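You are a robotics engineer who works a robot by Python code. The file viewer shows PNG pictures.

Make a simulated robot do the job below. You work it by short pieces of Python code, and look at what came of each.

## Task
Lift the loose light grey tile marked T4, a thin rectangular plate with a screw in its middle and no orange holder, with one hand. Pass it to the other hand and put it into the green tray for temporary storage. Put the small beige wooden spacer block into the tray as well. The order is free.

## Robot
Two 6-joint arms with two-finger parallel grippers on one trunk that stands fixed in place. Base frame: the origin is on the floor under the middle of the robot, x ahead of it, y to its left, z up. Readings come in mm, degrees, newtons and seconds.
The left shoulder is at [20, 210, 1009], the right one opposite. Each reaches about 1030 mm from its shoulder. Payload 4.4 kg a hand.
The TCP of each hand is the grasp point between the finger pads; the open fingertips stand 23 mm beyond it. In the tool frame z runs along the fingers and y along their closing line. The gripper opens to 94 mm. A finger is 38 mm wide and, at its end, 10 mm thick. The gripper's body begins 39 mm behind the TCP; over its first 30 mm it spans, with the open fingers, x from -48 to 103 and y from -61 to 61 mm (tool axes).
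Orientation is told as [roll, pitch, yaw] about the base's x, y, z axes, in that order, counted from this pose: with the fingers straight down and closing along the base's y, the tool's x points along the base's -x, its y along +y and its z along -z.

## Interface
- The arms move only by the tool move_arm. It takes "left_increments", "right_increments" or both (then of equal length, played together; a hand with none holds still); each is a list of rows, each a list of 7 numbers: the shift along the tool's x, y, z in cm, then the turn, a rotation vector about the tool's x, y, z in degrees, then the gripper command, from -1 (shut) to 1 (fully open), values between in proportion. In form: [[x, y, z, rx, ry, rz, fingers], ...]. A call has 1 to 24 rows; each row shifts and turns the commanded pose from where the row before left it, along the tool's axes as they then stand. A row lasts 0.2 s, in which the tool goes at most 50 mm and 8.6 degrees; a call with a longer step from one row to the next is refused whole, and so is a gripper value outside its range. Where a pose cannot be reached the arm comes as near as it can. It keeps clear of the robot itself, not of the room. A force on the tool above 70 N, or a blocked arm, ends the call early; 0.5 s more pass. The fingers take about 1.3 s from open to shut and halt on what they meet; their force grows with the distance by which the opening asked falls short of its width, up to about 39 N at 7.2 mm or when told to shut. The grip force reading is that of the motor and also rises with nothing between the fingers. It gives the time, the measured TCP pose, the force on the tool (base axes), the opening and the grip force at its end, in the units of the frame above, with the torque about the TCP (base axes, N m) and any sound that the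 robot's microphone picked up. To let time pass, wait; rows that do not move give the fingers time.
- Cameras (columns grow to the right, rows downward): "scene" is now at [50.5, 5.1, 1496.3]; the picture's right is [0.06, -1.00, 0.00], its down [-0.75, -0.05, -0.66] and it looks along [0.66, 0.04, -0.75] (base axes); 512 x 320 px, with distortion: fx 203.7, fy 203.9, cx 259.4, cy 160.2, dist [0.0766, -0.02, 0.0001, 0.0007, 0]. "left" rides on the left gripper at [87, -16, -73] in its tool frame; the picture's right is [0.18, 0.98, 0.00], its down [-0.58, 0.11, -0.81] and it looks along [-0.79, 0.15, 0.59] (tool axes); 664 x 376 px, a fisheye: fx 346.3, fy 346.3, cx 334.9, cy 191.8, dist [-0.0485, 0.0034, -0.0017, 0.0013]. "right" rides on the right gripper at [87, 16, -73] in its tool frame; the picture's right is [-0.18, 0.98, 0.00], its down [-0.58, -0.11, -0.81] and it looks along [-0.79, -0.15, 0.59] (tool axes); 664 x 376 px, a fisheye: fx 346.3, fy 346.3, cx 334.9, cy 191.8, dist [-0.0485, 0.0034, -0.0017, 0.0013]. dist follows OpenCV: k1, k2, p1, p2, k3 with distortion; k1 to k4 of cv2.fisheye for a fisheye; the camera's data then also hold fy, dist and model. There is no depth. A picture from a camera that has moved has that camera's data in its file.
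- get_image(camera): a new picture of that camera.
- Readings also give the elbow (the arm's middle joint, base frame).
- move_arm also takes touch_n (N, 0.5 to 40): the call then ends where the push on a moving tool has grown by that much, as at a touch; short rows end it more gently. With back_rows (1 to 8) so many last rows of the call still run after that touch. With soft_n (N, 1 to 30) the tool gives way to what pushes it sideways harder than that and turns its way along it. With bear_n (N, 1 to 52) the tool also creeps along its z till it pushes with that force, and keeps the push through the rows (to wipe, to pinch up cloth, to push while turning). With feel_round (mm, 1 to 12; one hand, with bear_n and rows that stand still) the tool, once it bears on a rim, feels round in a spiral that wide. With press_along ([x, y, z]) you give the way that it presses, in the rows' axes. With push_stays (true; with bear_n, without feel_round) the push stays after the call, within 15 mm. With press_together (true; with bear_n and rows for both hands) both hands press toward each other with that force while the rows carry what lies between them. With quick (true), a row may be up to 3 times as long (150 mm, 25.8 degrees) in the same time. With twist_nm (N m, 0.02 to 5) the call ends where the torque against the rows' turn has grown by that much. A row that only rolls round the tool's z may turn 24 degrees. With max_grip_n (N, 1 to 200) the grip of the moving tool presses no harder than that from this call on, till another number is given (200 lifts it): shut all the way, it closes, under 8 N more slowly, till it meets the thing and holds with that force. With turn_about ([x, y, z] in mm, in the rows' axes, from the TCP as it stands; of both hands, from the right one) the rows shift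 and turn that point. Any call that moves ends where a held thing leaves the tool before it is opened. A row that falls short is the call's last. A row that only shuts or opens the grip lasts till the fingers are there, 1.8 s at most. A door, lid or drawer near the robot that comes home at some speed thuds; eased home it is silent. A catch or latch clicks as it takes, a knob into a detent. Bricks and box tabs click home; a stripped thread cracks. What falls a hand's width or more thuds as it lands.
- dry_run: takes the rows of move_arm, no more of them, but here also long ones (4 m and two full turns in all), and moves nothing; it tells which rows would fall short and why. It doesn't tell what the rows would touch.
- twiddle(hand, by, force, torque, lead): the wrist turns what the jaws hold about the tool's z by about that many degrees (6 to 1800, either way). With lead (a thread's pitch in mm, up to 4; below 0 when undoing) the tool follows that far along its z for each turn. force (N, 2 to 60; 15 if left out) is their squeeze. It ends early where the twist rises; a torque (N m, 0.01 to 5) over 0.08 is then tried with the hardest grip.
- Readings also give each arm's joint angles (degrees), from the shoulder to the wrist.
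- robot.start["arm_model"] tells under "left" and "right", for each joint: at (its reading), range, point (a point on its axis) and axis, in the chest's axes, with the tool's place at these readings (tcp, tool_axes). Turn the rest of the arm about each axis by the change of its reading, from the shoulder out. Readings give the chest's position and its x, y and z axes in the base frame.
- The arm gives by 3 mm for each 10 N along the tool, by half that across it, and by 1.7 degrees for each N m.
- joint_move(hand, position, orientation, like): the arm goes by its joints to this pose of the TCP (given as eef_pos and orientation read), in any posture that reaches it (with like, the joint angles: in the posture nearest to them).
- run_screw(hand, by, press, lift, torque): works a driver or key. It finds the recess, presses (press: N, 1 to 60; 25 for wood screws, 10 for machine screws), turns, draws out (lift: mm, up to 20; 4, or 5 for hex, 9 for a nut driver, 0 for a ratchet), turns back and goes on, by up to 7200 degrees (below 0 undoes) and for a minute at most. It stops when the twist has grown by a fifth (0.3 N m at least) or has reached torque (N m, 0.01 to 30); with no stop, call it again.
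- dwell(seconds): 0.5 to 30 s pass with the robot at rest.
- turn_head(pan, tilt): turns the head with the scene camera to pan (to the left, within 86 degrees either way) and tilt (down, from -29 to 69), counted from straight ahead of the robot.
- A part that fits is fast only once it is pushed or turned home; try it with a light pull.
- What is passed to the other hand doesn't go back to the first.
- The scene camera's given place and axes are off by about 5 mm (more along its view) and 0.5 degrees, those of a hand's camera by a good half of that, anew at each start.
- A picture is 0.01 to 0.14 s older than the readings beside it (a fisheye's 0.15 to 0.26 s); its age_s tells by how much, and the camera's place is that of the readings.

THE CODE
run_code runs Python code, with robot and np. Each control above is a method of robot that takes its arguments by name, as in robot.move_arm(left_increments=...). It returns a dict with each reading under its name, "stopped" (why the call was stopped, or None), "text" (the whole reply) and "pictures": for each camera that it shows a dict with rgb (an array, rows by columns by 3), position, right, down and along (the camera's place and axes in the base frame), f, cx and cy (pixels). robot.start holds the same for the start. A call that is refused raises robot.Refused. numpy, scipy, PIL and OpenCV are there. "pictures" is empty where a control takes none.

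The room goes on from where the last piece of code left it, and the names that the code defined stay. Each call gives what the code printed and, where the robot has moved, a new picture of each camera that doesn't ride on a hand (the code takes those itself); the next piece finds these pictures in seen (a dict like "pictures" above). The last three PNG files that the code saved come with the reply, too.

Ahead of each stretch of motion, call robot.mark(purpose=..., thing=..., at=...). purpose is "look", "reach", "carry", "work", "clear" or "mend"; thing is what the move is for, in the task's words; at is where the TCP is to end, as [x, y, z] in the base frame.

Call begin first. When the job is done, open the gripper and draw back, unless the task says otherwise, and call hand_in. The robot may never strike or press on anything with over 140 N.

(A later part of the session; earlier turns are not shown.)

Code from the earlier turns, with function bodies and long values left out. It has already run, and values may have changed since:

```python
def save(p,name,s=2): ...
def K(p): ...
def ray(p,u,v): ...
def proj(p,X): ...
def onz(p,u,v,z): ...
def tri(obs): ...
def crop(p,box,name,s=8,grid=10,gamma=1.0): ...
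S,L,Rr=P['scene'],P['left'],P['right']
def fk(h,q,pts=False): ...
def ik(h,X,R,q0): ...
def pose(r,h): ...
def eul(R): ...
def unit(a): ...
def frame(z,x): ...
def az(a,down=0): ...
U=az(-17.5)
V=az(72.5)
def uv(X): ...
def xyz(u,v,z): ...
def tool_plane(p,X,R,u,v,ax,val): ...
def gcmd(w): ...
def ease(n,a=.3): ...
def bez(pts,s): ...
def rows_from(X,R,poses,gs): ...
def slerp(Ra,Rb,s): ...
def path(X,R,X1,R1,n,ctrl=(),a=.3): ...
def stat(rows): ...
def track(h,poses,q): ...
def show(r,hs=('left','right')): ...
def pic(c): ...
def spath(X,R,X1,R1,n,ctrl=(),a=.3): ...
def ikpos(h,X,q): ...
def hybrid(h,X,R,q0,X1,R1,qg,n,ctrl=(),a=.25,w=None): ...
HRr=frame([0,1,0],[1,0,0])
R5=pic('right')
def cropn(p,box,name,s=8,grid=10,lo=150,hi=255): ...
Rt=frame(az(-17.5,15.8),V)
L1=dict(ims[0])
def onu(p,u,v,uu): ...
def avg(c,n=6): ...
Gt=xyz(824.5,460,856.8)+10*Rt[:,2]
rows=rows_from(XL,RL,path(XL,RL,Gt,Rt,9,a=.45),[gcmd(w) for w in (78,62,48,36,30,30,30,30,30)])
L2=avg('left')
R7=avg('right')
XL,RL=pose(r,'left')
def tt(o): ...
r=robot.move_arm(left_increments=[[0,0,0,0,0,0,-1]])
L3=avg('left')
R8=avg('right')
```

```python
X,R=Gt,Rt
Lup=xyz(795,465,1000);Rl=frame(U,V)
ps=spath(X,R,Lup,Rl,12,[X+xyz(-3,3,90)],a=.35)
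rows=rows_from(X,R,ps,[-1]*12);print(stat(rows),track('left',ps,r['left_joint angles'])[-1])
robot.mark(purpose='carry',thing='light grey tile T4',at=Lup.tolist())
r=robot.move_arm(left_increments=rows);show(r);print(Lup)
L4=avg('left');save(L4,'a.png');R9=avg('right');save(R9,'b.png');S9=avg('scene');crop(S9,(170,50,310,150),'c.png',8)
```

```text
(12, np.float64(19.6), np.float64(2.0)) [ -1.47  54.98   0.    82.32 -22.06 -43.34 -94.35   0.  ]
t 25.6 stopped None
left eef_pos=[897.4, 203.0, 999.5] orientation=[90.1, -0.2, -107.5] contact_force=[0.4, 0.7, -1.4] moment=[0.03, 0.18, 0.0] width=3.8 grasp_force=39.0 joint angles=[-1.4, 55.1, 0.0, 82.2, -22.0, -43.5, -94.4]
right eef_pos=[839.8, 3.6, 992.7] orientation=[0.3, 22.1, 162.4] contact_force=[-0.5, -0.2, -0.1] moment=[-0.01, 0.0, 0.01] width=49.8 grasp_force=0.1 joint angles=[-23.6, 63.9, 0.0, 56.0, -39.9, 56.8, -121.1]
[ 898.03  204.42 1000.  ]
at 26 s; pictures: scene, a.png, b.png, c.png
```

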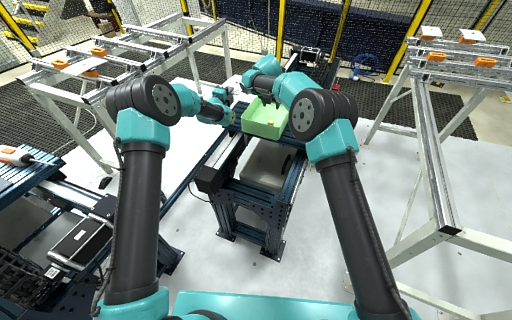

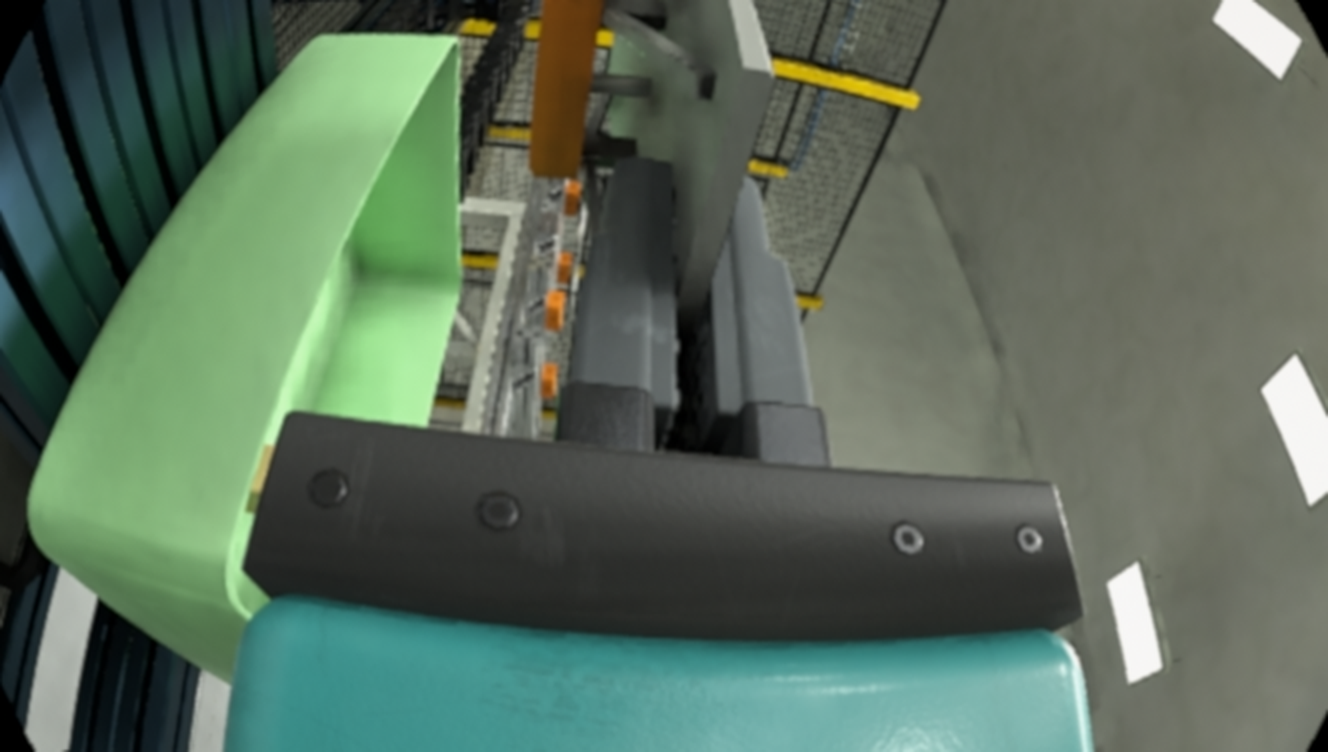

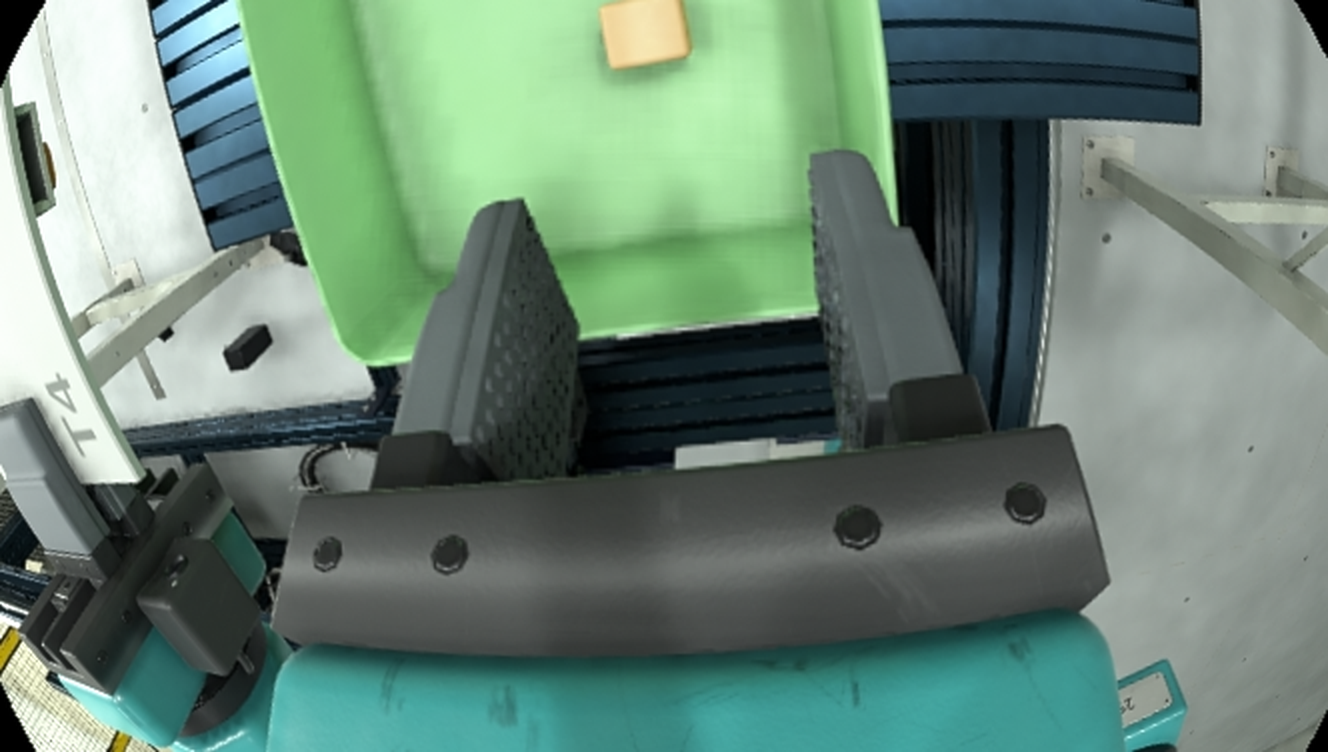

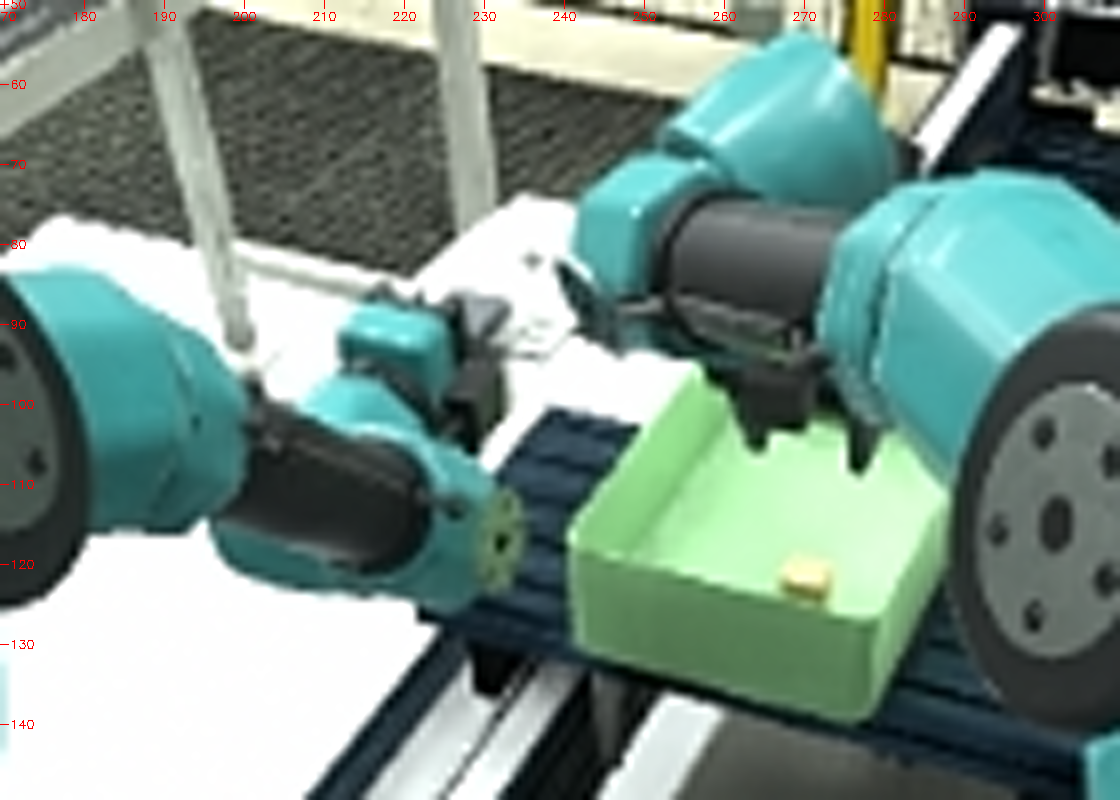

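```python
XL,RL=pose(r,'left');XR,RR=pose(r,'right')
for a in [(70,241),(40,176),(18,120),(4,50)]: print(tool_plane(R9,XL,RL,*a,1,0))
print('bracket',[tool_plane(R9,XL,RL,*a,1,-16) for a in [(17,52),(27,102)]])
print('screw',tool_plane(S9,XL,RL,236,82,1,2),tool_plane(L4,XL,RL,325,43,0,0),'foot bottom',tool_plane(L4,XL,RL,269,40,0,0))
HRpre=np.array([790,-155,1005.])
qR=np.array(r['right_joint angles']);qH,e=ik('right',HRpre,HRr,[0,50,0,70,-100,-74,-60]);print(qH,e,eul(HRr))
for s in np.linspace(0,1,11):
    X,R,pt=fk('right',qR+(qH-qR)*s,True);print(uv(X).round(0),uv(X+R@[103,16,-70]).round(0),uv(pt[5]).round(0))
print('place swing')
qa,_=ik('right',np.array([790,-72,1005.]),HRr,qH)
Rp=frame(az(-17.5,30),-V);qb,e=ik('right',xyz(850,305,1025),Rp,[-18,70,0,56,-101,41,16]);print(qb,e)
for s in np.linspace(0,1,11):
    X,R,pt=fk('right',qa+(qb-qa)*s,True);print(X.round(0),(X+R@[55,0,182]).round(0),(X+R@[-55,0,182]).round(0))
HLr=frame([0,-1,0],[1,0,0]);HL=np.array([790,100,1010.])
ps=spath(XL,RL,HL,HLr,14,a=.3);print(stat(rows_from(XL,RL,ps,[-1]*14)));print(track('left',ps,r['left_joint angles']).round(0))
```

```text
[-62.41  -0.    -9.56]
[-66.93   0.    30.14]
[-67.41   0.    60.92]
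[-73.01   0.    96.15]
bracket [array([-61.05, -16.  ,  95.13]), array([-57.32, -16.  ,  67.09])]
screw [ 1.34  2.   90.7 ] [ 0.   -6.16 87.99] foot bottom [  0.   -35.03  83.92]
[  10.57   60.21    0.     69.96 -112.01  -84.87  -41.04] 0.0 [ -90.    0. -180.]
[800. 257. 993.] [ 869.  242. 1096.] [ 733.  258. 1157.]
[851. 247. 996.] [ 901.  212. 1106.] [ 757.  226. 1145.]
[ 891.  239. 1004.] [ 926.  185. 1112.] [ 778.  193. 1132.]
[ 919.  231. 1012.] [ 946.  160. 1112.] [ 797.  160. 1119.]
[ 933.  224. 1020.] [ 962.  139. 1108.] [ 813.  126. 1105.]
[ 935.  216. 1025.] [ 972.  122. 1099.] [ 826.   92. 1090.]
[ 924.  205. 1026.] [ 978.  107. 1084.] [ 837.   58. 1074.]
[ 903.  188. 1024.] [ 976.   95. 1066.] [ 845.   24. 1058.]
[ 873.  164. 1018.] [ 967.   83. 1043.] [ 850.  -10. 1041.]
[ 838.  131. 1011.] [ 948.   71. 1017.] [ 853.  -45. 1023.]
[ 800.   90. 1005.] [919.  54. 989.] [ 853.  -79. 1005.]
place swing
[-22.02  65.84   0.    64.39 -98.46  44.67  14.56] 0.0
[ 790.  -72. 1005.] [ 845.  110. 1005.] [ 735.  110. 1005.]
[817. -42. 992.] [895. 129. 964.] [786. 144. 972.]
[842. -18. 981.] [942. 135. 928.] [837. 167. 941.]
[865.   0. 973.] [984. 129. 900.] [887. 180. 915.]
[885.  14. 969.] [1020.  114.  879.] [935. 182. 895.]
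[902.  23. 968.] [1048.   90.  867.] [978. 174. 881.]
[913.  29. 972.] [1067.   62.  865.] [1014.  158.  876.]
[920.  32. 979.] [1076.   30.  871.] [1043.  134.  878.]
[920.  33. 991.] [1074.   -4.  885.] [1063.  106.  888.]
[ 915.   34. 1006.] [1060.  -36.  906.] [1072.   74.  907.]
[ 902.   35. 1025.] [1036.  -65.  934.] [1069.   40.  934.]
(14, np.float64(15.2), np.float64(7.4))
[[  -1.   55.    0.   83.  -23.  -44.  -93.    0.]
 [  -1.   55.    0.   84.  -27.  -44.  -91.    0.]
 [  -0.   54.    0.   85.  -34.  -46.  -86.    0.]
 [   1.   54.    0.   87.  -43.  -48.  -81.    0.]
 [   2.   53.    0.   87.  -54.  -50.  -74.    0.]
 [   4.   54.    0.   87.  -65.  -53.  -68.    0.]
 [   5.   54.    0.   86.  -74.  -57.  -62.    0.]
 [   6.   55.    0.   85.  -83.  -61.  -57.    0.]
 [   6.   56.    0.   82.  -91.  -65.  -53.    0.]
 [   7.   57.    0.   79.  -98.  -70.  -49.    0.]
 [   7.   58.    0.   76. -103.  -75.  -46.    0.]
 [   6.   59.    0.   74. -107.  -78.  -44.    0.]
 [   6.   60.    0.   73. -108.  -80.  -43.    0.]
 [   6.   60.    0.   72. -109.  -81.  -42.    0.]]
at 26 s; pictures: none, as the robot has not moved
```

```python
for hx,hz in ((790,1050),(790,1080),(750,1080)):
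  for ez,pt_ in ((1020,15),(1030,20),(1040,30)):
    qa,e0=ik('right',np.array([hx,-72,hz*1.]),HRr,qH)
    qb,e=ik('right',xyz(850,305,ez),frame(az(-17.5,pt_),-V),[-18,70,0,56,-101,41,16])
    m=[]
    for s in np.linspace(0,1,21):
        X,R=fk('right',qa+(qb-qa)*s);m.append(min((X+R@[a,8,182])[2] for a in (-58,58)))
    print(hx,hz,ez,pt_,round(min(m)),qb.round(0),e0,e)
```

```text
790 1050 1020 15 834 [ -20.   67.    0.   69. -124.   51.   34.] 0.0 0.0
790 1050 1030 20 855 [ -21.   66.    0.   68. -115.   48.   28.] 0.0 0.0
790 1050 1040 30 896 [-23.  65.   0.  64. -97.  45.  13.] 0.0 0.0
790 1080 1020 15 852 [ -20.   67.    0.   69. -124.   51.   34.] 0.0 0.0
790 1080 1030 20 872 [ -21.   66.    0.   68. -115.   48.   28.] 0.0 0.0
790 1080 1040 30 910 [-23.  65.   0.  64. -97.  45.  13.] 0.0 0.0
750 1080 1020 15 842 [ -20.   67.    0.   69. -124.   51.   34.] 0.0 0.0
750 1080 1030 20 862 [ -21.   66.    0.   68. -115.   48.   28.] 0.0 0.0
750 1080 1040 30 900 [-23.  65.   0.  64. -97.  45.  13.] 0.0 0.0
at 26 s; pictures: none, as the robot has not moved
```

```python
for hx,hz in ((790,1080),(790,1110),(790,1140)):
  for eu,ez,pt_ in ((850,1050,34),(850,1070,34),(850,1060,40)):
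    qa,e0=ik('right',np.array([hx,-72,hz*1.]),HRr,qH)
    qb,e=ik('right',xyz(eu,305,ez),frame(az(-17.5,pt_),-V),[-18,70,0,56,-101,41,16])
    m=[]
    for s in np.linspace(0,1,21):
        X,R=fk('right',qa+(qb-qa)*s);m.append(min((X+R@[a,8,182])[2] for a in (-58,58)))
    print(hx,hz,ez,pt_,round(min(m)),round(m[-1]),qb.round(0),e0,e)
HRpre=np.array([790,-150,1104.])
qH,e=ik('right',HRpre,HRr,[0,50,0,70,-100,-74,-60]);print(qH,e)
for s in np.linspace(0,1,11):
    X,R,pt=fk('right',qR+(qH-qR)*s,True);print(uv(X).round(0),uv(X+R@[103,16,-70]).round(0),uv(pt[5]).round(0))
```

```text
790 1080 1050 34 930 942 [-24.  65.   0.  60. -87.  45.   4.] 0.0 0.0
790 1080 1070 34 952 962 [-24.  65.   0.  59. -85.  46.   1.] 0.0 0.0
790 1080 1060 40 937 937 [-25.  66.   0.  54. -73.  47.  -9.] 0.0 0.0
790 1110 1050 34 937 942 [-24.  65.   0.  60. -87.  45.   4.] 0.0 0.0
790 1110 1070 34 959 962 [-24.  65.   0.  59. -85.  46.   1.] 0.0 0.0
790 1110 1060 40 937 937 [-25.  66.   0.  54. -73.  47.  -9.] 0.0 0.0
790 1140 1050 34 941 942 [-24.  65.   0.  60. -87.  45.   4.] 0.0 0.0
790 1140 1070 34 962 962 [-24.  65.   0.  59. -85.  46.   1.] 0.0 0.0
790 1140 1060 40 937 937 [-25.  66.   0.  54. -73.  47.  -9.] 0.0 0.0
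[   7.66   54.25    0.     68.36 -110.95  -85.45  -33.12] 0.0
[800. 257. 993.] [ 869.  242. 1096.] [ 733.  258. 1157.]
[ 851.  249. 1007.] [ 899.  211. 1117.] [ 756.  226. 1155.]
[ 891.  241. 1027.] [ 923.  182. 1133.] [ 775.  193. 1152.]
[ 918.  234. 1049.] [ 942.  157. 1145.] [ 793.  160. 1149.]
[ 932.  227. 1069.] [ 957.  135. 1151.] [ 808.  126. 1145.]
[ 933.  219. 1087.] [ 968.  118. 1153.] [ 821.   93. 1140.]
[ 922.  207. 1099.] [ 973.  104. 1149.] [ 832.   59. 1134.]
[ 900.  191. 1107.] [ 972.   94. 1141.] [ 840.   26. 1128.]
[ 871.  167. 1109.] [ 963.   85. 1128.] [ 846.   -8. 1121.]
[ 836.  135. 1107.] [ 945.   74. 1110.] [ 850.  -41. 1113.]
[ 799.   95. 1104.] [ 918.   59. 1088.] [ 852.  -74. 1104.]
at 26 s; pictures: none, as the robot has not moved
```

```python
HRpre=np.array([788,-150,1078.]);HL=np.array([790,100,1085.])
qH,e=ik('right',HRpre,HRr,[0,50,0,70,-100,-74,-60])
robot.mark(purpose='reach',thing='light grey tile T4',at=HRpre.tolist())
r=robot.joint_move(hand='right',position=HRpre.tolist(),orientation=eul(HRr).tolist(),like=qH.tolist());show(r,['right'])
XL,RL=pose(r,'left')
ps=spath(XL,RL,HL,HLr,14,a=.3);rows=rows_from(XL,RL,ps,[-1]*14)
d=robot.dry_run(left_increments=rows)['text'];print(d)
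if r['stopped'] is None and np.linalg.norm(pose(r,'right')[0]-HRpre)<5 and 'every row is in reach' in d:
    robot.mark(purpose='carry',thing='light grey tile T4',at=HL.tolist())
    r=robot.move_arm(left_increments=rows);show(r)
L5=avg('left');save(L5,'a.png');R10=avg('right');save(R10,'b.png');S10=avg('scene');crop(S10,(200,45,350,130),'c.png',8)
```

```text
t 30.1 stopped None
right eef_pos=[788.1, -149.7, 1077.7] orientation=[-90.1, -0.1, 179.8] contact_force=[-0.5, -0.6, -0.3] moment=[-0.01, -0.04, 0.01] width=49.8 grasp_force=0.0 joint angles=[8.3, 55.3, 0.0, 70.1, -110.9, -84.8, -35.9]
every row is in reach
t 33.3 stopped None
left eef_pos=[790.0, 100.4, 1083.9] orientation=[89.5, 0.3, 180.0] contact_force=[0.2, -0.4, -1.6] moment=[0.15, 0.02, 0.01] width=3.8 grasp_force=38.6 joint angles=[4.5, 55.6, 0.0, 71.2, -109.2, -81.3, -36.4]
right eef_pos=[788.4, -149.5, 1077.7] orientation=[-90.1, 0.0, 179.8] contact_force=[0.0, -0.9, -0.4] moment=[0.01, -0.02, -0.03] width=49.8 grasp_force=0.0 joint angles=[8.3, 55.3, 0.0, 70.0, -110.9, -84.8, -35.9]
at 33 s; pictures: scene, a.png, b.png, c.png
```

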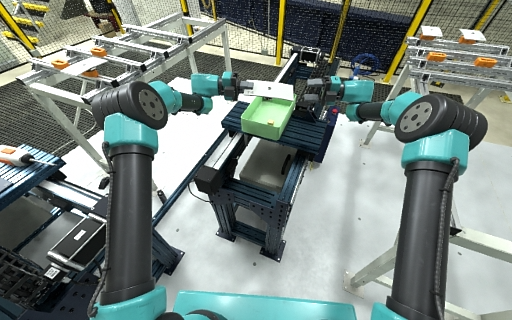

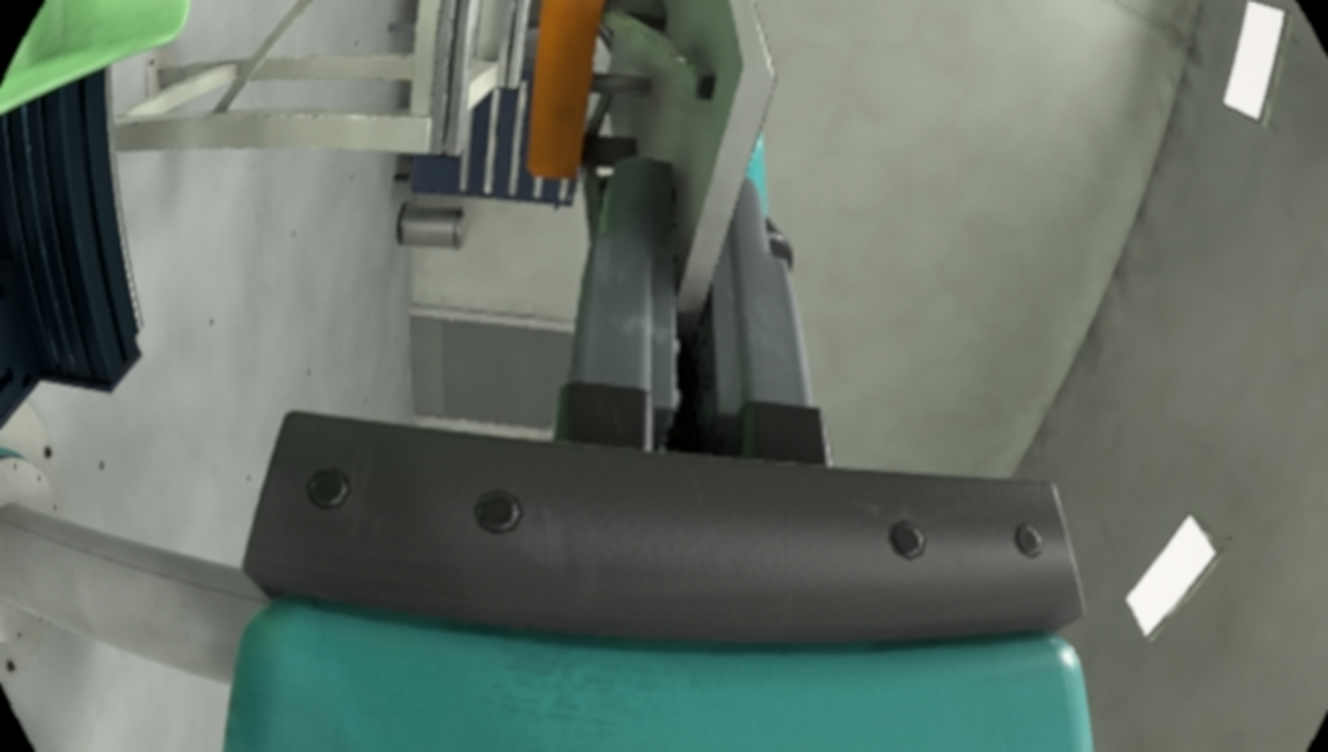

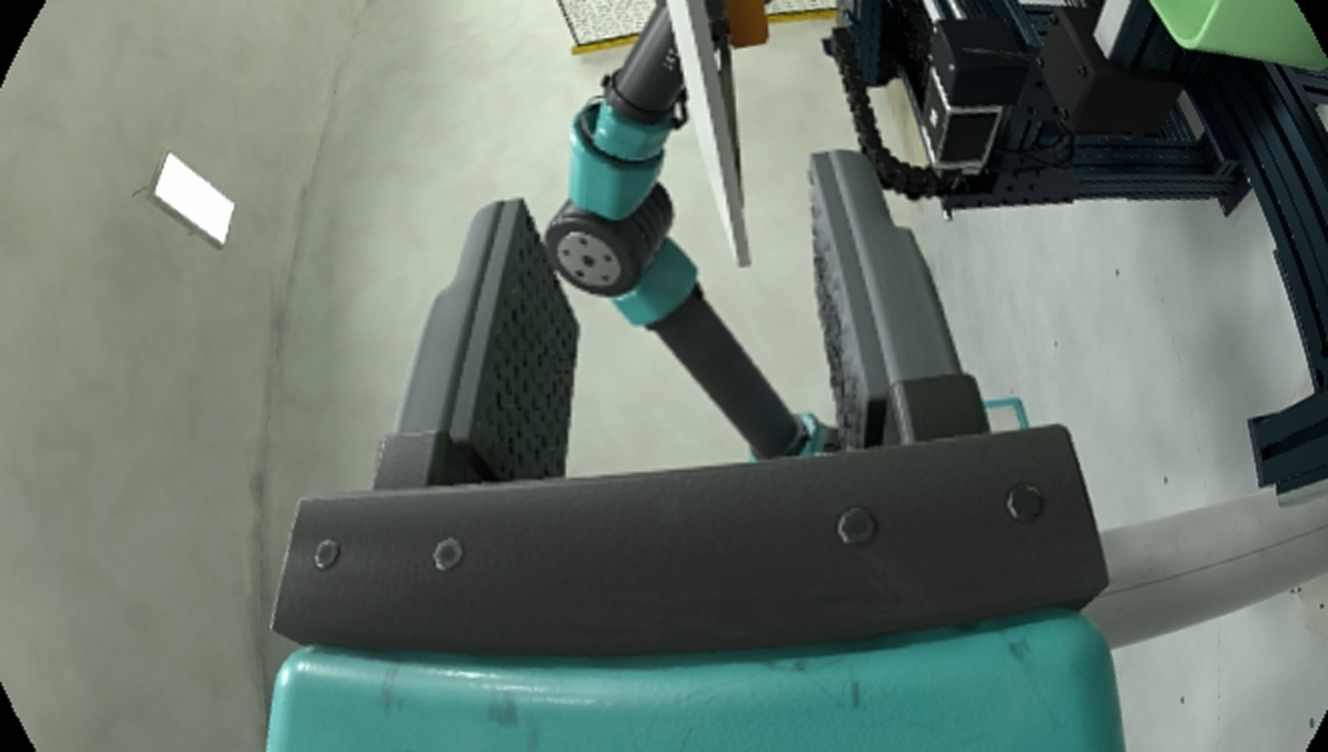

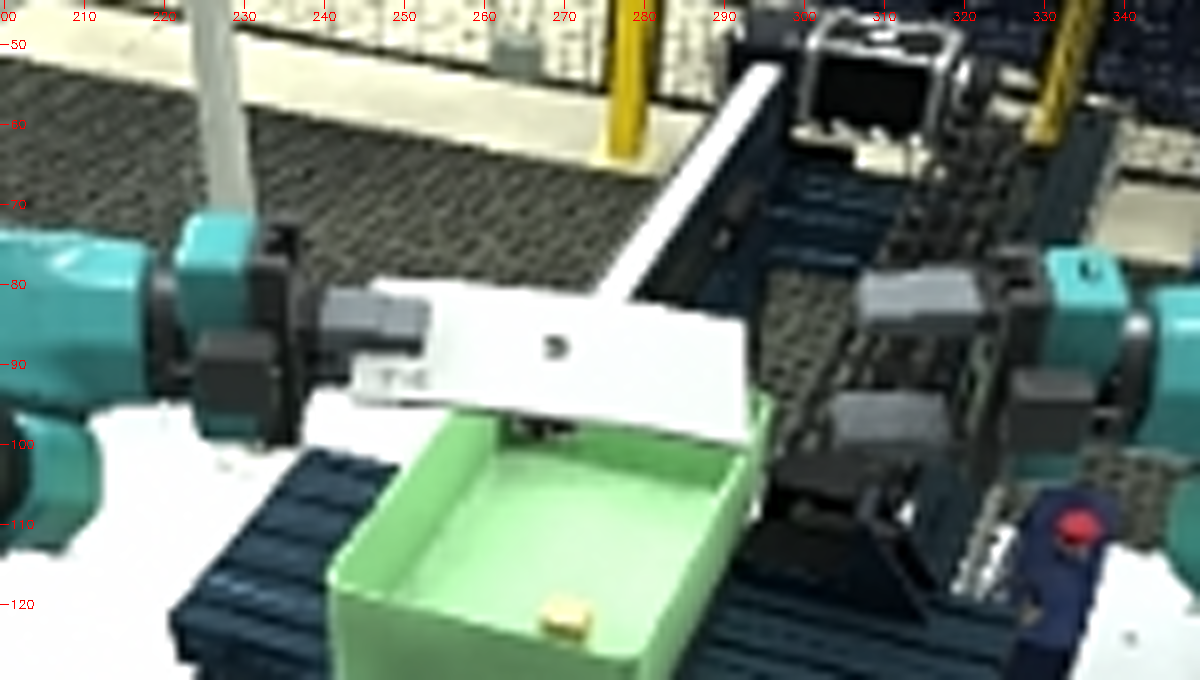

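```python
XL,RL=pose(r,'left');XR,RR=pose(r,'right')
crop(R10,(310,0,400,140),'a.png',7,10,gamma=.7)
print('corner',tri([(R10,369.5,133),(S10,293,100)]))
for z in (1085,): print([onz(S10,*a,z) for a in [(243.5,94),(246.5,79.3),(253,85)]])
for z in (1070,1075): print([onz(S10,*a,z) for a in [(293,100),(292.5,84.6)]])
print('screw',onz(S10,269,87.8,1082))
print('finger tips pred',proj(S10,XR+RR@[-19,25,23]),proj(S10,XR+RR@[19,25,23]),proj(S10,XR+RR@[-19,-25,23]),proj(S10,XR+RR@[19,-35,23]))
for a in [(369.5,133),(375,132),(333,0),(344,0),(346,50),(354,50)]: print(a,tool_plane(R10,XR,RR,*a,2,60))
print('own tips',tool_plane(R10,XR,RR,261,99.5,2,23),tool_plane(R10,XR,RR,405,77,2,23),tool_plane(R10,XR,RR,289.5,164,2,23))
```

```text
corner (array([ 734.98,  -78.83, 1068.63]), [1.7, 1.7])
[array([ 740.86,  107.99, 1085.  ]), array([ 851.61,  108.14, 1085.  ]), array([ 808.39,   77.9 , 1085.  ])]
[array([ 735.66,  -78.01, 1070.  ]), array([ 848.12,  -80.6 , 1070.  ])]
[array([ 727.62,  -77.04, 1075.  ]), array([ 838.77,  -79.6 , 1075.  ])]
screw [ 796.58   14.21 1082.  ]
finger tips pred [304.59  99.44] [303.89  94.16] [306.97  87.33] [306.65  79.58]
(369.5, 133) [-45.13  10.82  60.  ]
(375, 132) [-44.87  13.85  60.  ]
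(333, 0) [33.94  5.79 60.  ]
(344, 0) [33.14 10.15 60.  ]
(346, 50) [ 8.42  6.77 60.  ]
(354, 50) [ 7.83 10.26 60.  ]
own tips [ 15.48 -24.13  23.  ] [15.92 27.6  23.  ] [-21.29 -23.82  23.  ]
at 33 s; pictures: a.png
```

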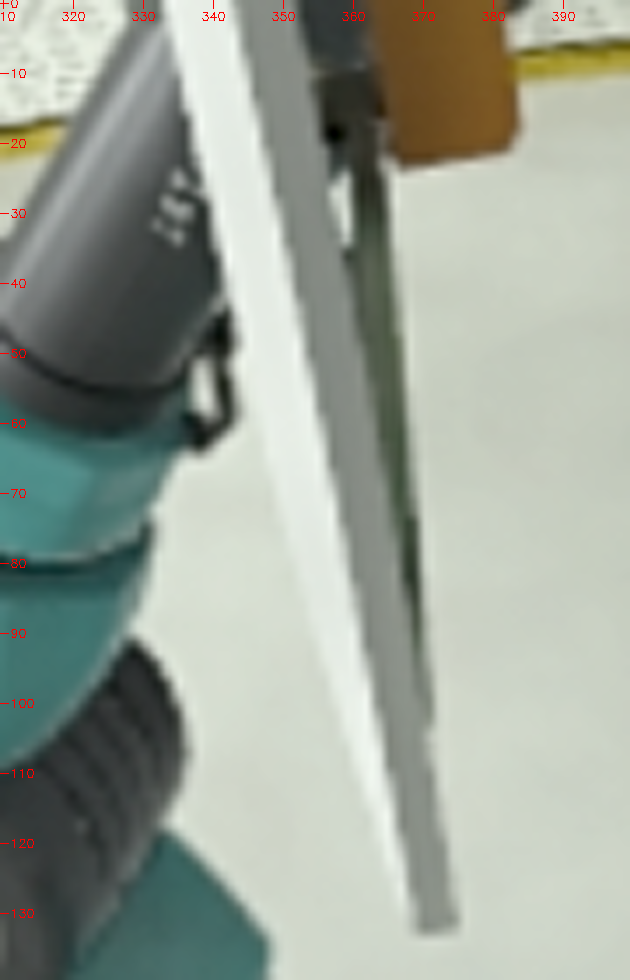

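```python
Rg=frame(az(90,-5),[1,0,0]);Gh=np.array([790,-79,1067.3])+11*Rg[:,2]
rows=rows_from(XR,RR,spath(XR,RR,Gh,Rg,9,[Gh-45*Rg[:,2]],a=.45),[gcmd(w) for w in (46,42,38,34,30,30,30,30,30)])
robot.mark(purpose='reach',thing='light grey tile T4',at=Gh.tolist())
r=robot.move_arm(right_increments=rows);show(r);print(Gh)
R11=avg('right');save(R11,'a.png');S11=avg('scene');crop(S11,(200,45,350,130),'c.png',8)
```

```text
t 35.4 stopped None
left eef_pos=[790.1, 100.5, 1084.1] orientation=[89.6, 0.3, -180.0] contact_force=[-0.1, 0.4, -1.4] moment=[0.13, 0.02, -0.02] width=3.8 grasp_force=39.3 joint angles=[4.5, 55.6, 0.0, 71.2, -109.2, -81.3, -36.4]
right eef_pos=[789.3, -69.1, 1066.9] orientation=[-94.8, 0.0, -179.6] contact_force=[-0.5, -1.3, 1.4] moment=[0.03, 0.01, -0.03] width=29.9 grasp_force=0.0 joint angles=[2.6, 58.1, 0.0, 72.8, -103.5, -82.3, -40.3]
[ 790.    -68.04 1068.26]
at 35 s; pictures: scene, a.png, c.png
```

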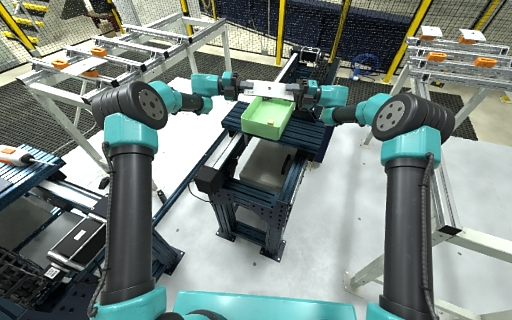

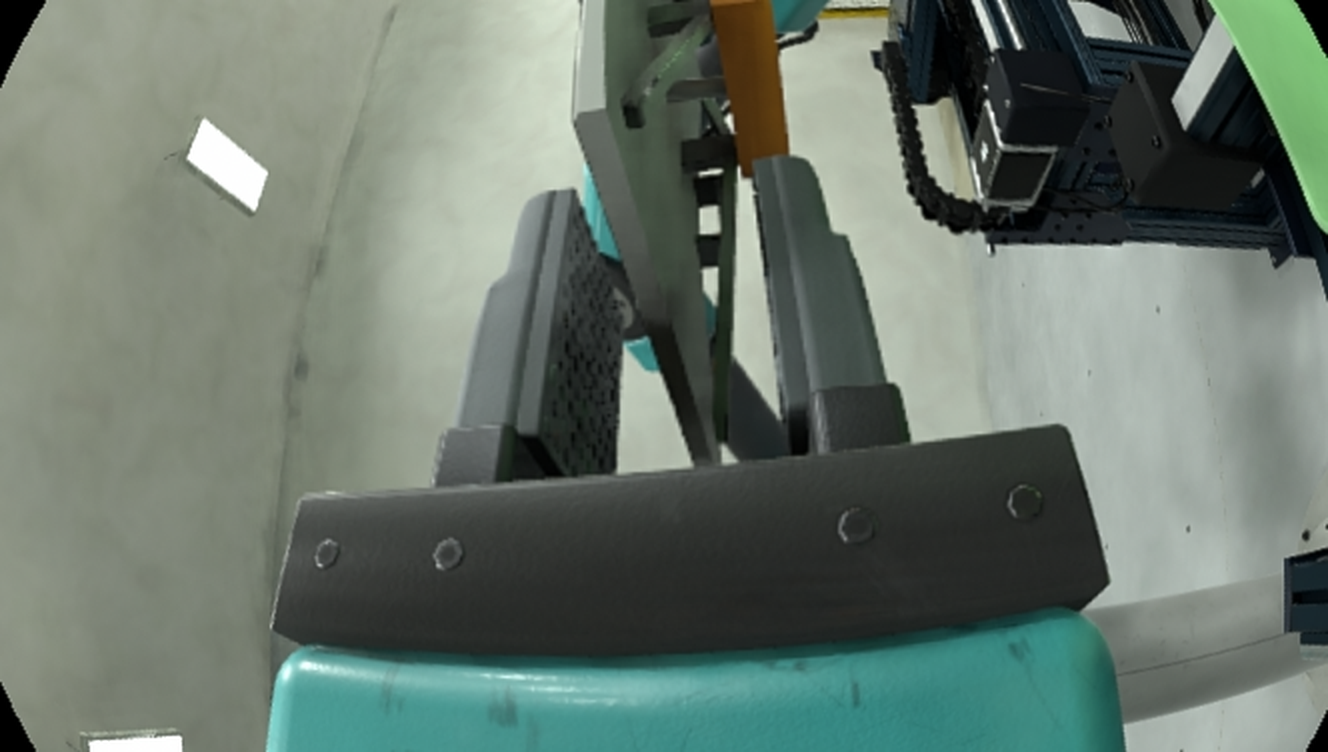

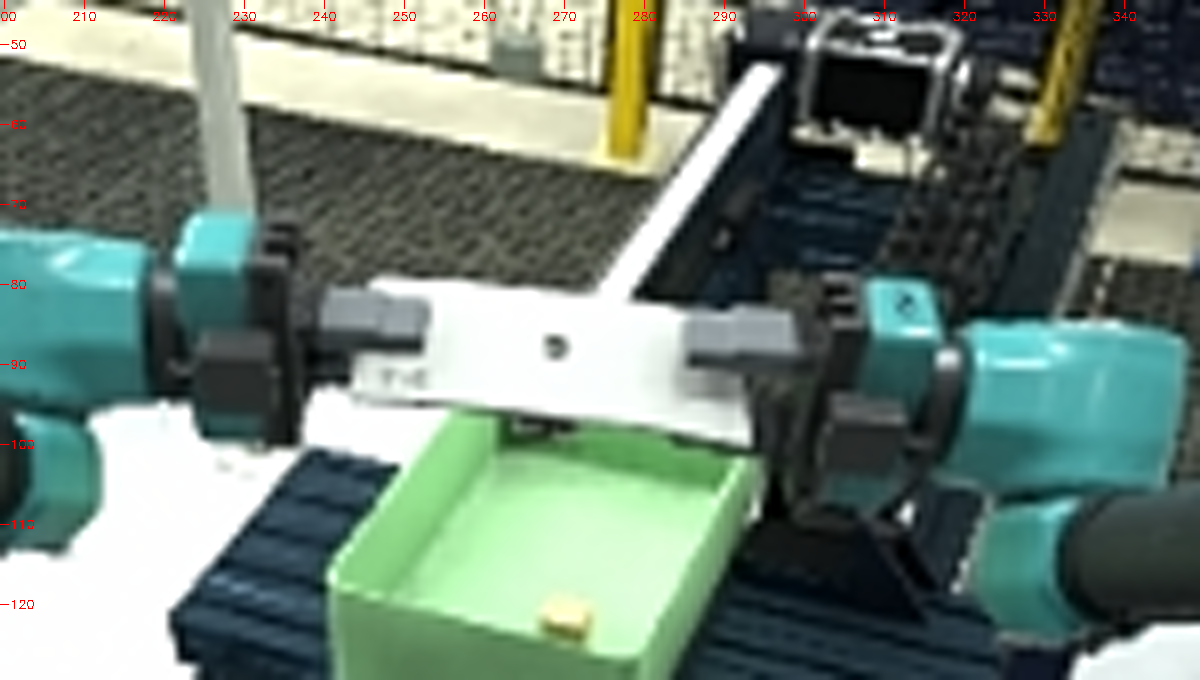

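```python
XR,RR=pose(r,'right')
for zz in (-8,-11,-14): print(tool_plane(R11,XR,RR,295,57,2,zz),tool_plane(R11,XR,RR,353,230,2,zz))
r=robot.move_arm(right_increments=[[0,0,0,0,0,0,-1]]);show(r)
R12=avg('right');save(R12,'a.png')
```

```text
[49.61  0.68 -8.  ] [-24.84   2.38  -8.  ]
[ 51.33   1.41 -11.  ] [-19.64   3.03 -11.  ]
[ 53.04   2.14 -14.  ] [-14.45   3.68 -14.  ]
t 36.2 stopped None
left eef_pos=[789.0, 100.6, 1081.9] orientation=[90.0, 0.1, -179.9] contact_force=[-0.4, -0.3, -7.8] moment=[0.02, 0.0, 0.01] width=3.8 grasp_force=39.4 joint angles=[4.5, 55.7, 0.0, 71.4, -108.7, -81.5, -36.6]
right eef_pos=[789.4, -68.4, 1070.0] orientation=[-96.0, 0.3, -179.7] contact_force=[0.1, -0.3, 6.1] moment=[1.14, -0.03, 0.0] width=4.5 grasp_force=38.5 joint angles=[2.5, 58.1, 0.0, 72.9, -102.4, -83.0, -40.7]
at 36 s; pictures: scene, a.png
```

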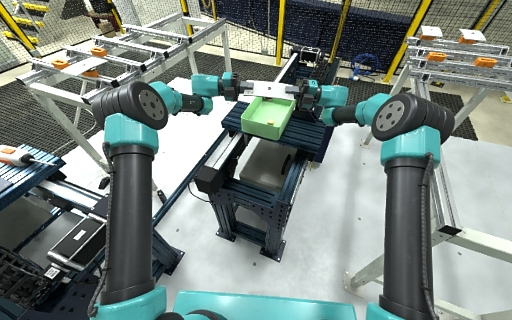

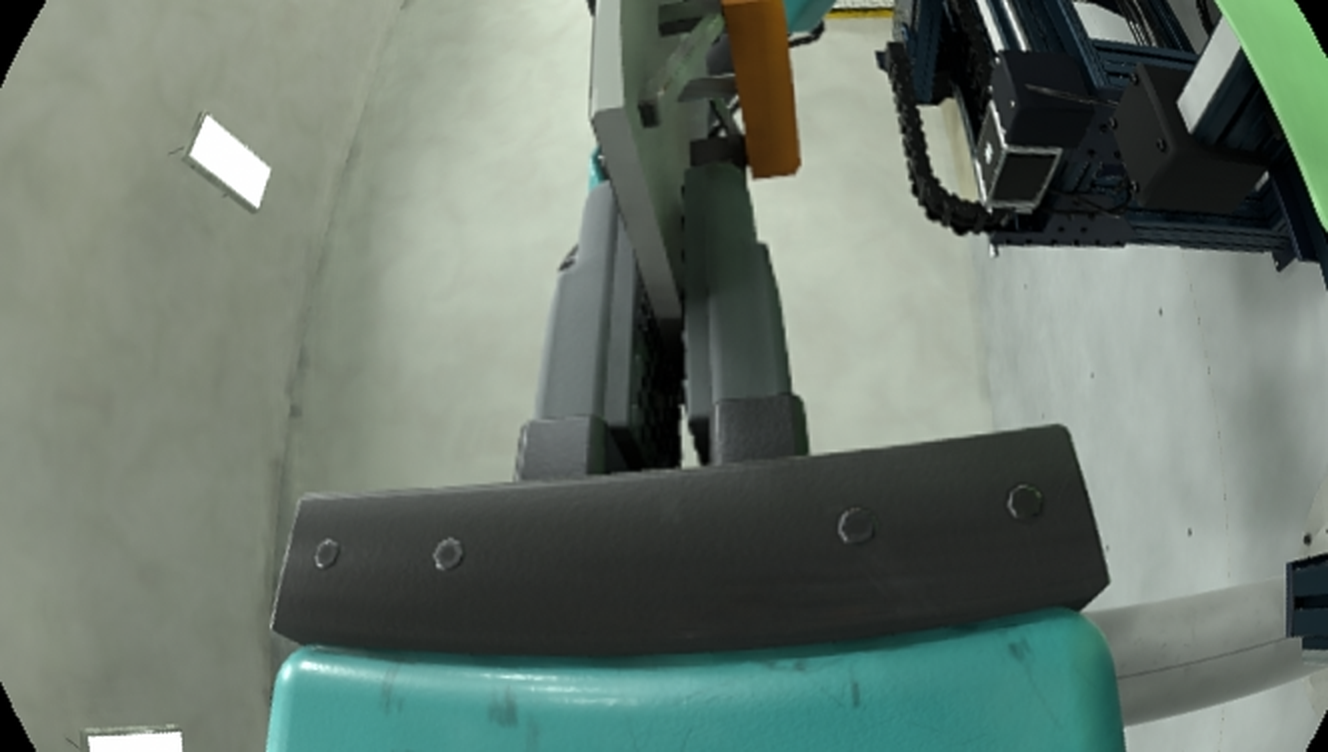

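```python
Lrest=np.array([755,250,1095.])
ps=spath(HL,HLr,Lrest,HLr,9,[HL+[0,80,0]],a=.4)
print(track('left',ps,r['left_joint angles'])[-1])
rows=[[0,0,0,0,0,0,gcmd(80)]]+rows_from(HL,HLr,ps,[1]*9)
robot.mark(purpose='clear',thing='light grey tile T4',at=Lrest.tolist())
r=robot.move_arm(left_increments=rows);show(r)
R13=avg('right');save(R13,'a.png');S13=avg('scene');crop(S13,(200,45,350,145),'c.png',8)
```

```text
[  15.6    50.25    0.     72.44 -115.16  -91.57  -35.82    0.  ]
t 40.0 stopped None
left eef_pos=[754.4, 251.4, 1095.2] orientation=[90.0, 0.2, -179.9] contact_force=[0.5, 0.1, 0.9] moment=[-0.01, 0.0, 0.01] width=93.4 grasp_force=0.1 joint angles=[15.7, 50.3, 0.0, 72.3, -115.1, -91.6, -36.0]
right eef_pos=[790.5, -67.9, 1067.5] orientation=[-94.6, 0.0, -179.6] contact_force=[0.1, 0.1, 0.4] moment=[-0.16, 0.01, 0.01] width=4.0 grasp_force=38.8 joint angles=[2.6, 58.0, 0.0, 72.8, -103.7, -82.2, -40.2]
at 40 s; pictures: scene, a.png, c.png
```

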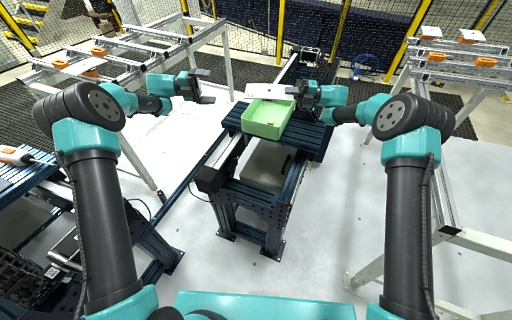

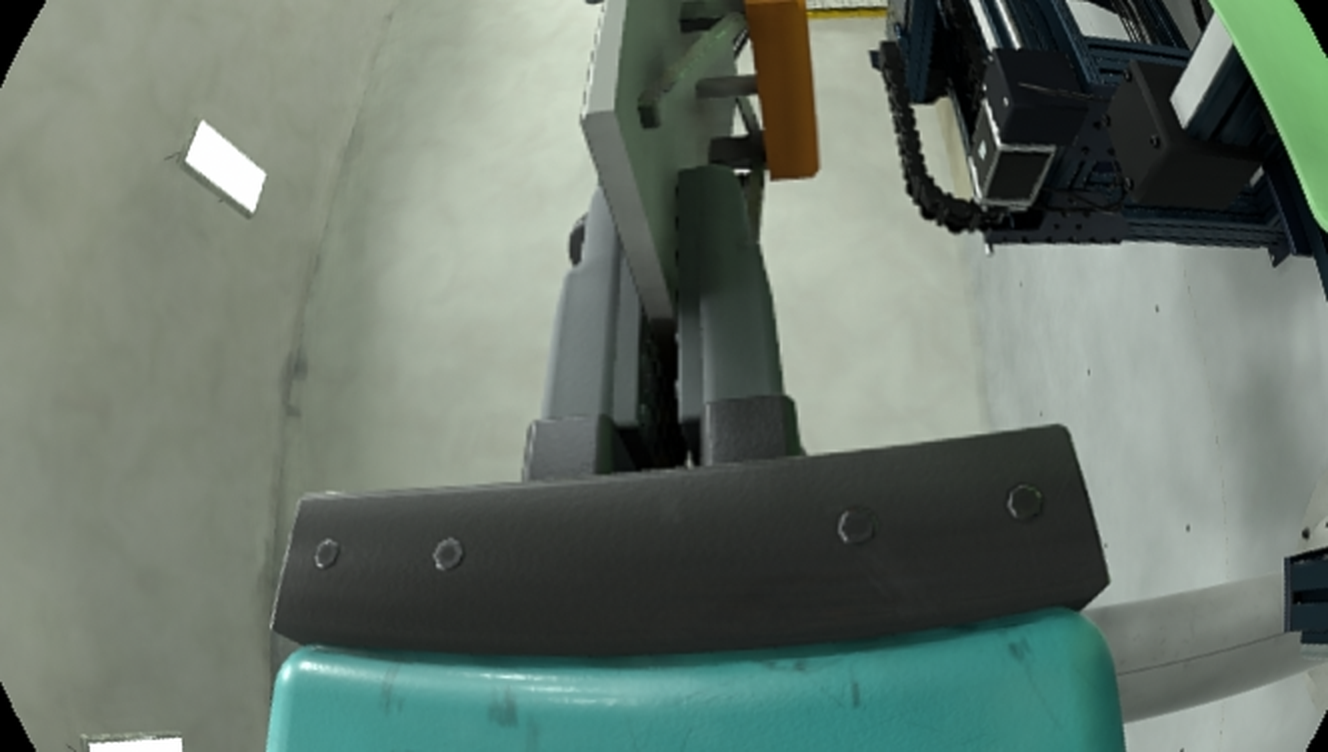

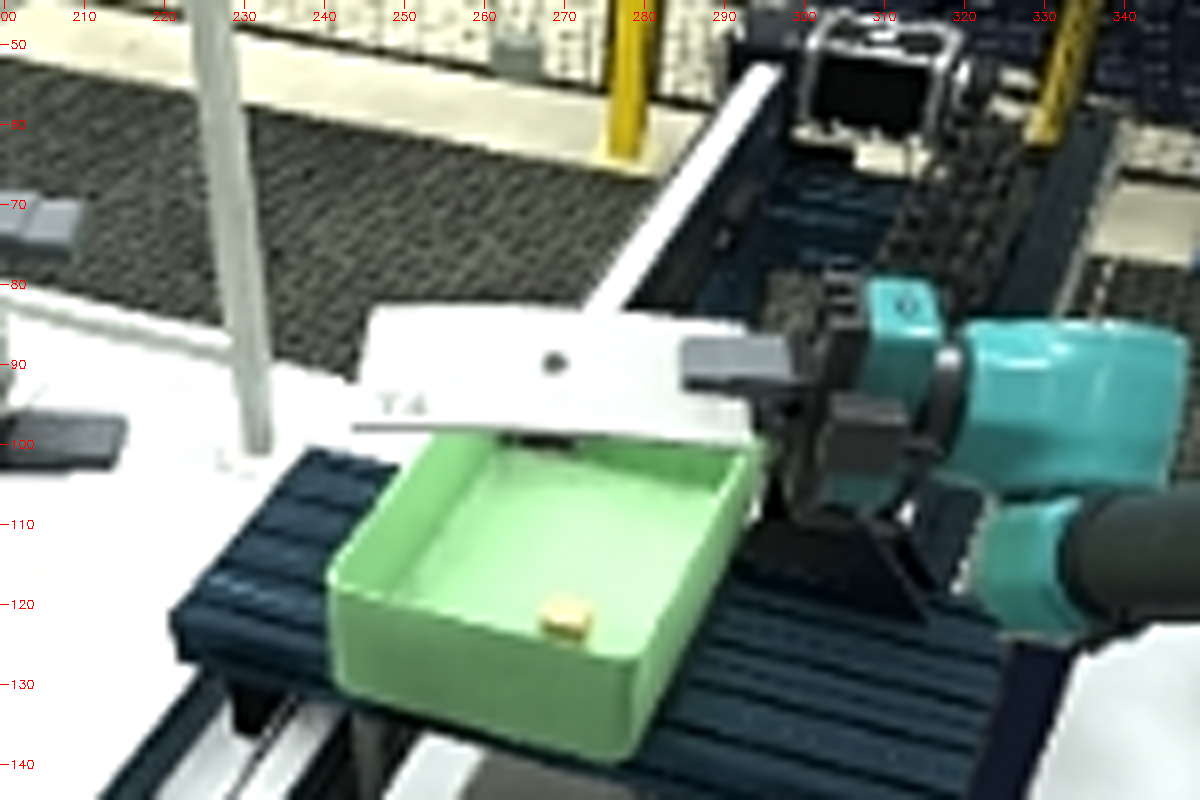

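```python
XR,RR=pose(r,'right');qa=np.array(r['right_joint angles'])
print('far corners',[tool_plane(S13,XR,RR,*a,1,13) for a in [(243.5,97.3),(246,83)]],'near',[tool_plane(S13,XR,RR,*a,1,-2) for a in [(293,100),(292.5,85)]])
print('far rim',[uv(onz(S13,*a,z)) for z in (897,903) for a in [(262.5,87.3),(279,90.7),(295.5,94.3)]])
print('near rim',[uv(onz(S13,*a,z)) for z in (897,903) for a in [(260,122.8)]])
print('far rim L',[uv(onz(L,*a,897)) for a in [(95,183.3),(107,187)]],'R',[uv(onz(Rr,*a,897)) for a in [(462,205.5),(476,206.3)]])
print('far floor',uv(onz(S,276,103,818)),uv(onz(L,113,156,814)))
Rp=frame(az(-17.5,34),-V);Xsw=xyz(860,311,1068)
qb,e=ik('right',Xsw,Rp,[-18,70,0,56,-101,41,16]);print(qb,e)
for s in np.linspace(0,1,11):
    X,R=fk('right',qa+(qb-qa)*s);print(X.round(0),(X+R@[55,16,180]).round(0),(X+R@[-55,16,180]).round(0))
for u_,z_,p_ in ((876,918,30),(872,889,40),(880,889,40)): print(ik('right',xyz(u_,311,z_),frame(az(-17.5,p_),-V),qb))
```

```text
far corners [array([-44.12,  13.  , 177.31]), array([ 63.19,  13.  , 178.22])] near [array([-52.71,  -2.  ,  -9.78]), array([ 57.41,  -2.  , -13.09])]
far rim [array([1064.02,  393.6 ,  897.  ]), array([1062.63,  295.15,  897.  ]), array([1058.68,  200.22,  897.  ]), array([1053.84,  389.86,  903.  ]), array([1052.46,  292.39,  903.  ]), array([1048.54,  198.41,  903.  ])]
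near rim [array([761.24, 292.62, 897.  ]), array([754.09, 289.89, 903.  ])]
far rim L [array([1057.4 ,  212.75,  897.  ]), array([1055.71,  244.23,  897.  ])] R [array([1046.72,  213.74,  897.  ]), array([1046.3 ,  241.56,  897.  ])]
far floor [1060.81  306.74  818.  ] [1059.45  224.86  814.  ]
[-24.18  67.08   0.    53.82 -82.29  45.96  -2.57] 0.0
[ 789.  -68. 1067.] [ 843.  113. 1066.] [ 733.  112. 1065.]
[ 824.  -38. 1058.] [ 904.  131. 1034.] [ 795.  148. 1039.]
[ 856.  -14. 1051.] [ 960.  136. 1007.] [ 856.  171. 1015.]
[ 884.    4. 1046.] [1010.  130.  984.] [914. 183. 995.]
[ 908.   17. 1043.] [1050.  115.  966.] [966. 185. 978.]
[ 927.   26. 1043.] [1080.   92.  953.] [1011.  177.  965.]
[ 939.   31. 1044.] [1097.   63.  945.] [1046.  160.  956.]
[ 944.   34. 1047.] [1101.   32.  941.] [1069.  137.  950.]
[ 942.   35. 1052.] [1091.    0.  942.] [1081.  109.  948.]
[ 931.   36. 1059.] [1067.  -30.  946.] [1079.   79.  949.]
[ 914.   38. 1068.] [1031.  -57.  954.] [1064.   48.  954.]
(array([ -18.25,   76.01,    0.  ,   57.17, -104.6 ,   42.5 ,   19.56]), 0.0)
(array([-19.17,  78.25,   0.  ,  52.55, -86.49,  40.82,   4.83]), 0.0)
(array([-19.04,  79.68,   0.  ,  49.07, -84.21,  40.89,   1.71]), 0.0)
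at 40 s; pictures: none, as the robot has not moved
```

```python
robot.mark(purpose='carry',thing='light grey tile T4',at=xyz(878,311,915).tolist())
r=robot.joint_move(hand='right',position=Xsw.tolist(),orientation=eul(Rp).tolist(),like=qb.tolist());show(r)
R14=avg('right');save(R14,'a.png');L14=avg('left');save(L14,'b.png');S14=avg('scene');crop(S14,(200,45,350,145),'c.png',8)
```

```text
Traceback (most recent call last):
  File "code33", line 3, in <module>
    r=robot.joint_move(hand='right',position=Xsw.tolist(),orientation=eul(Rp).tolist(),like=qb.tolist());show(r)
Refused: it found no way there; nothing moved
at 40 s; pictures: scene
```

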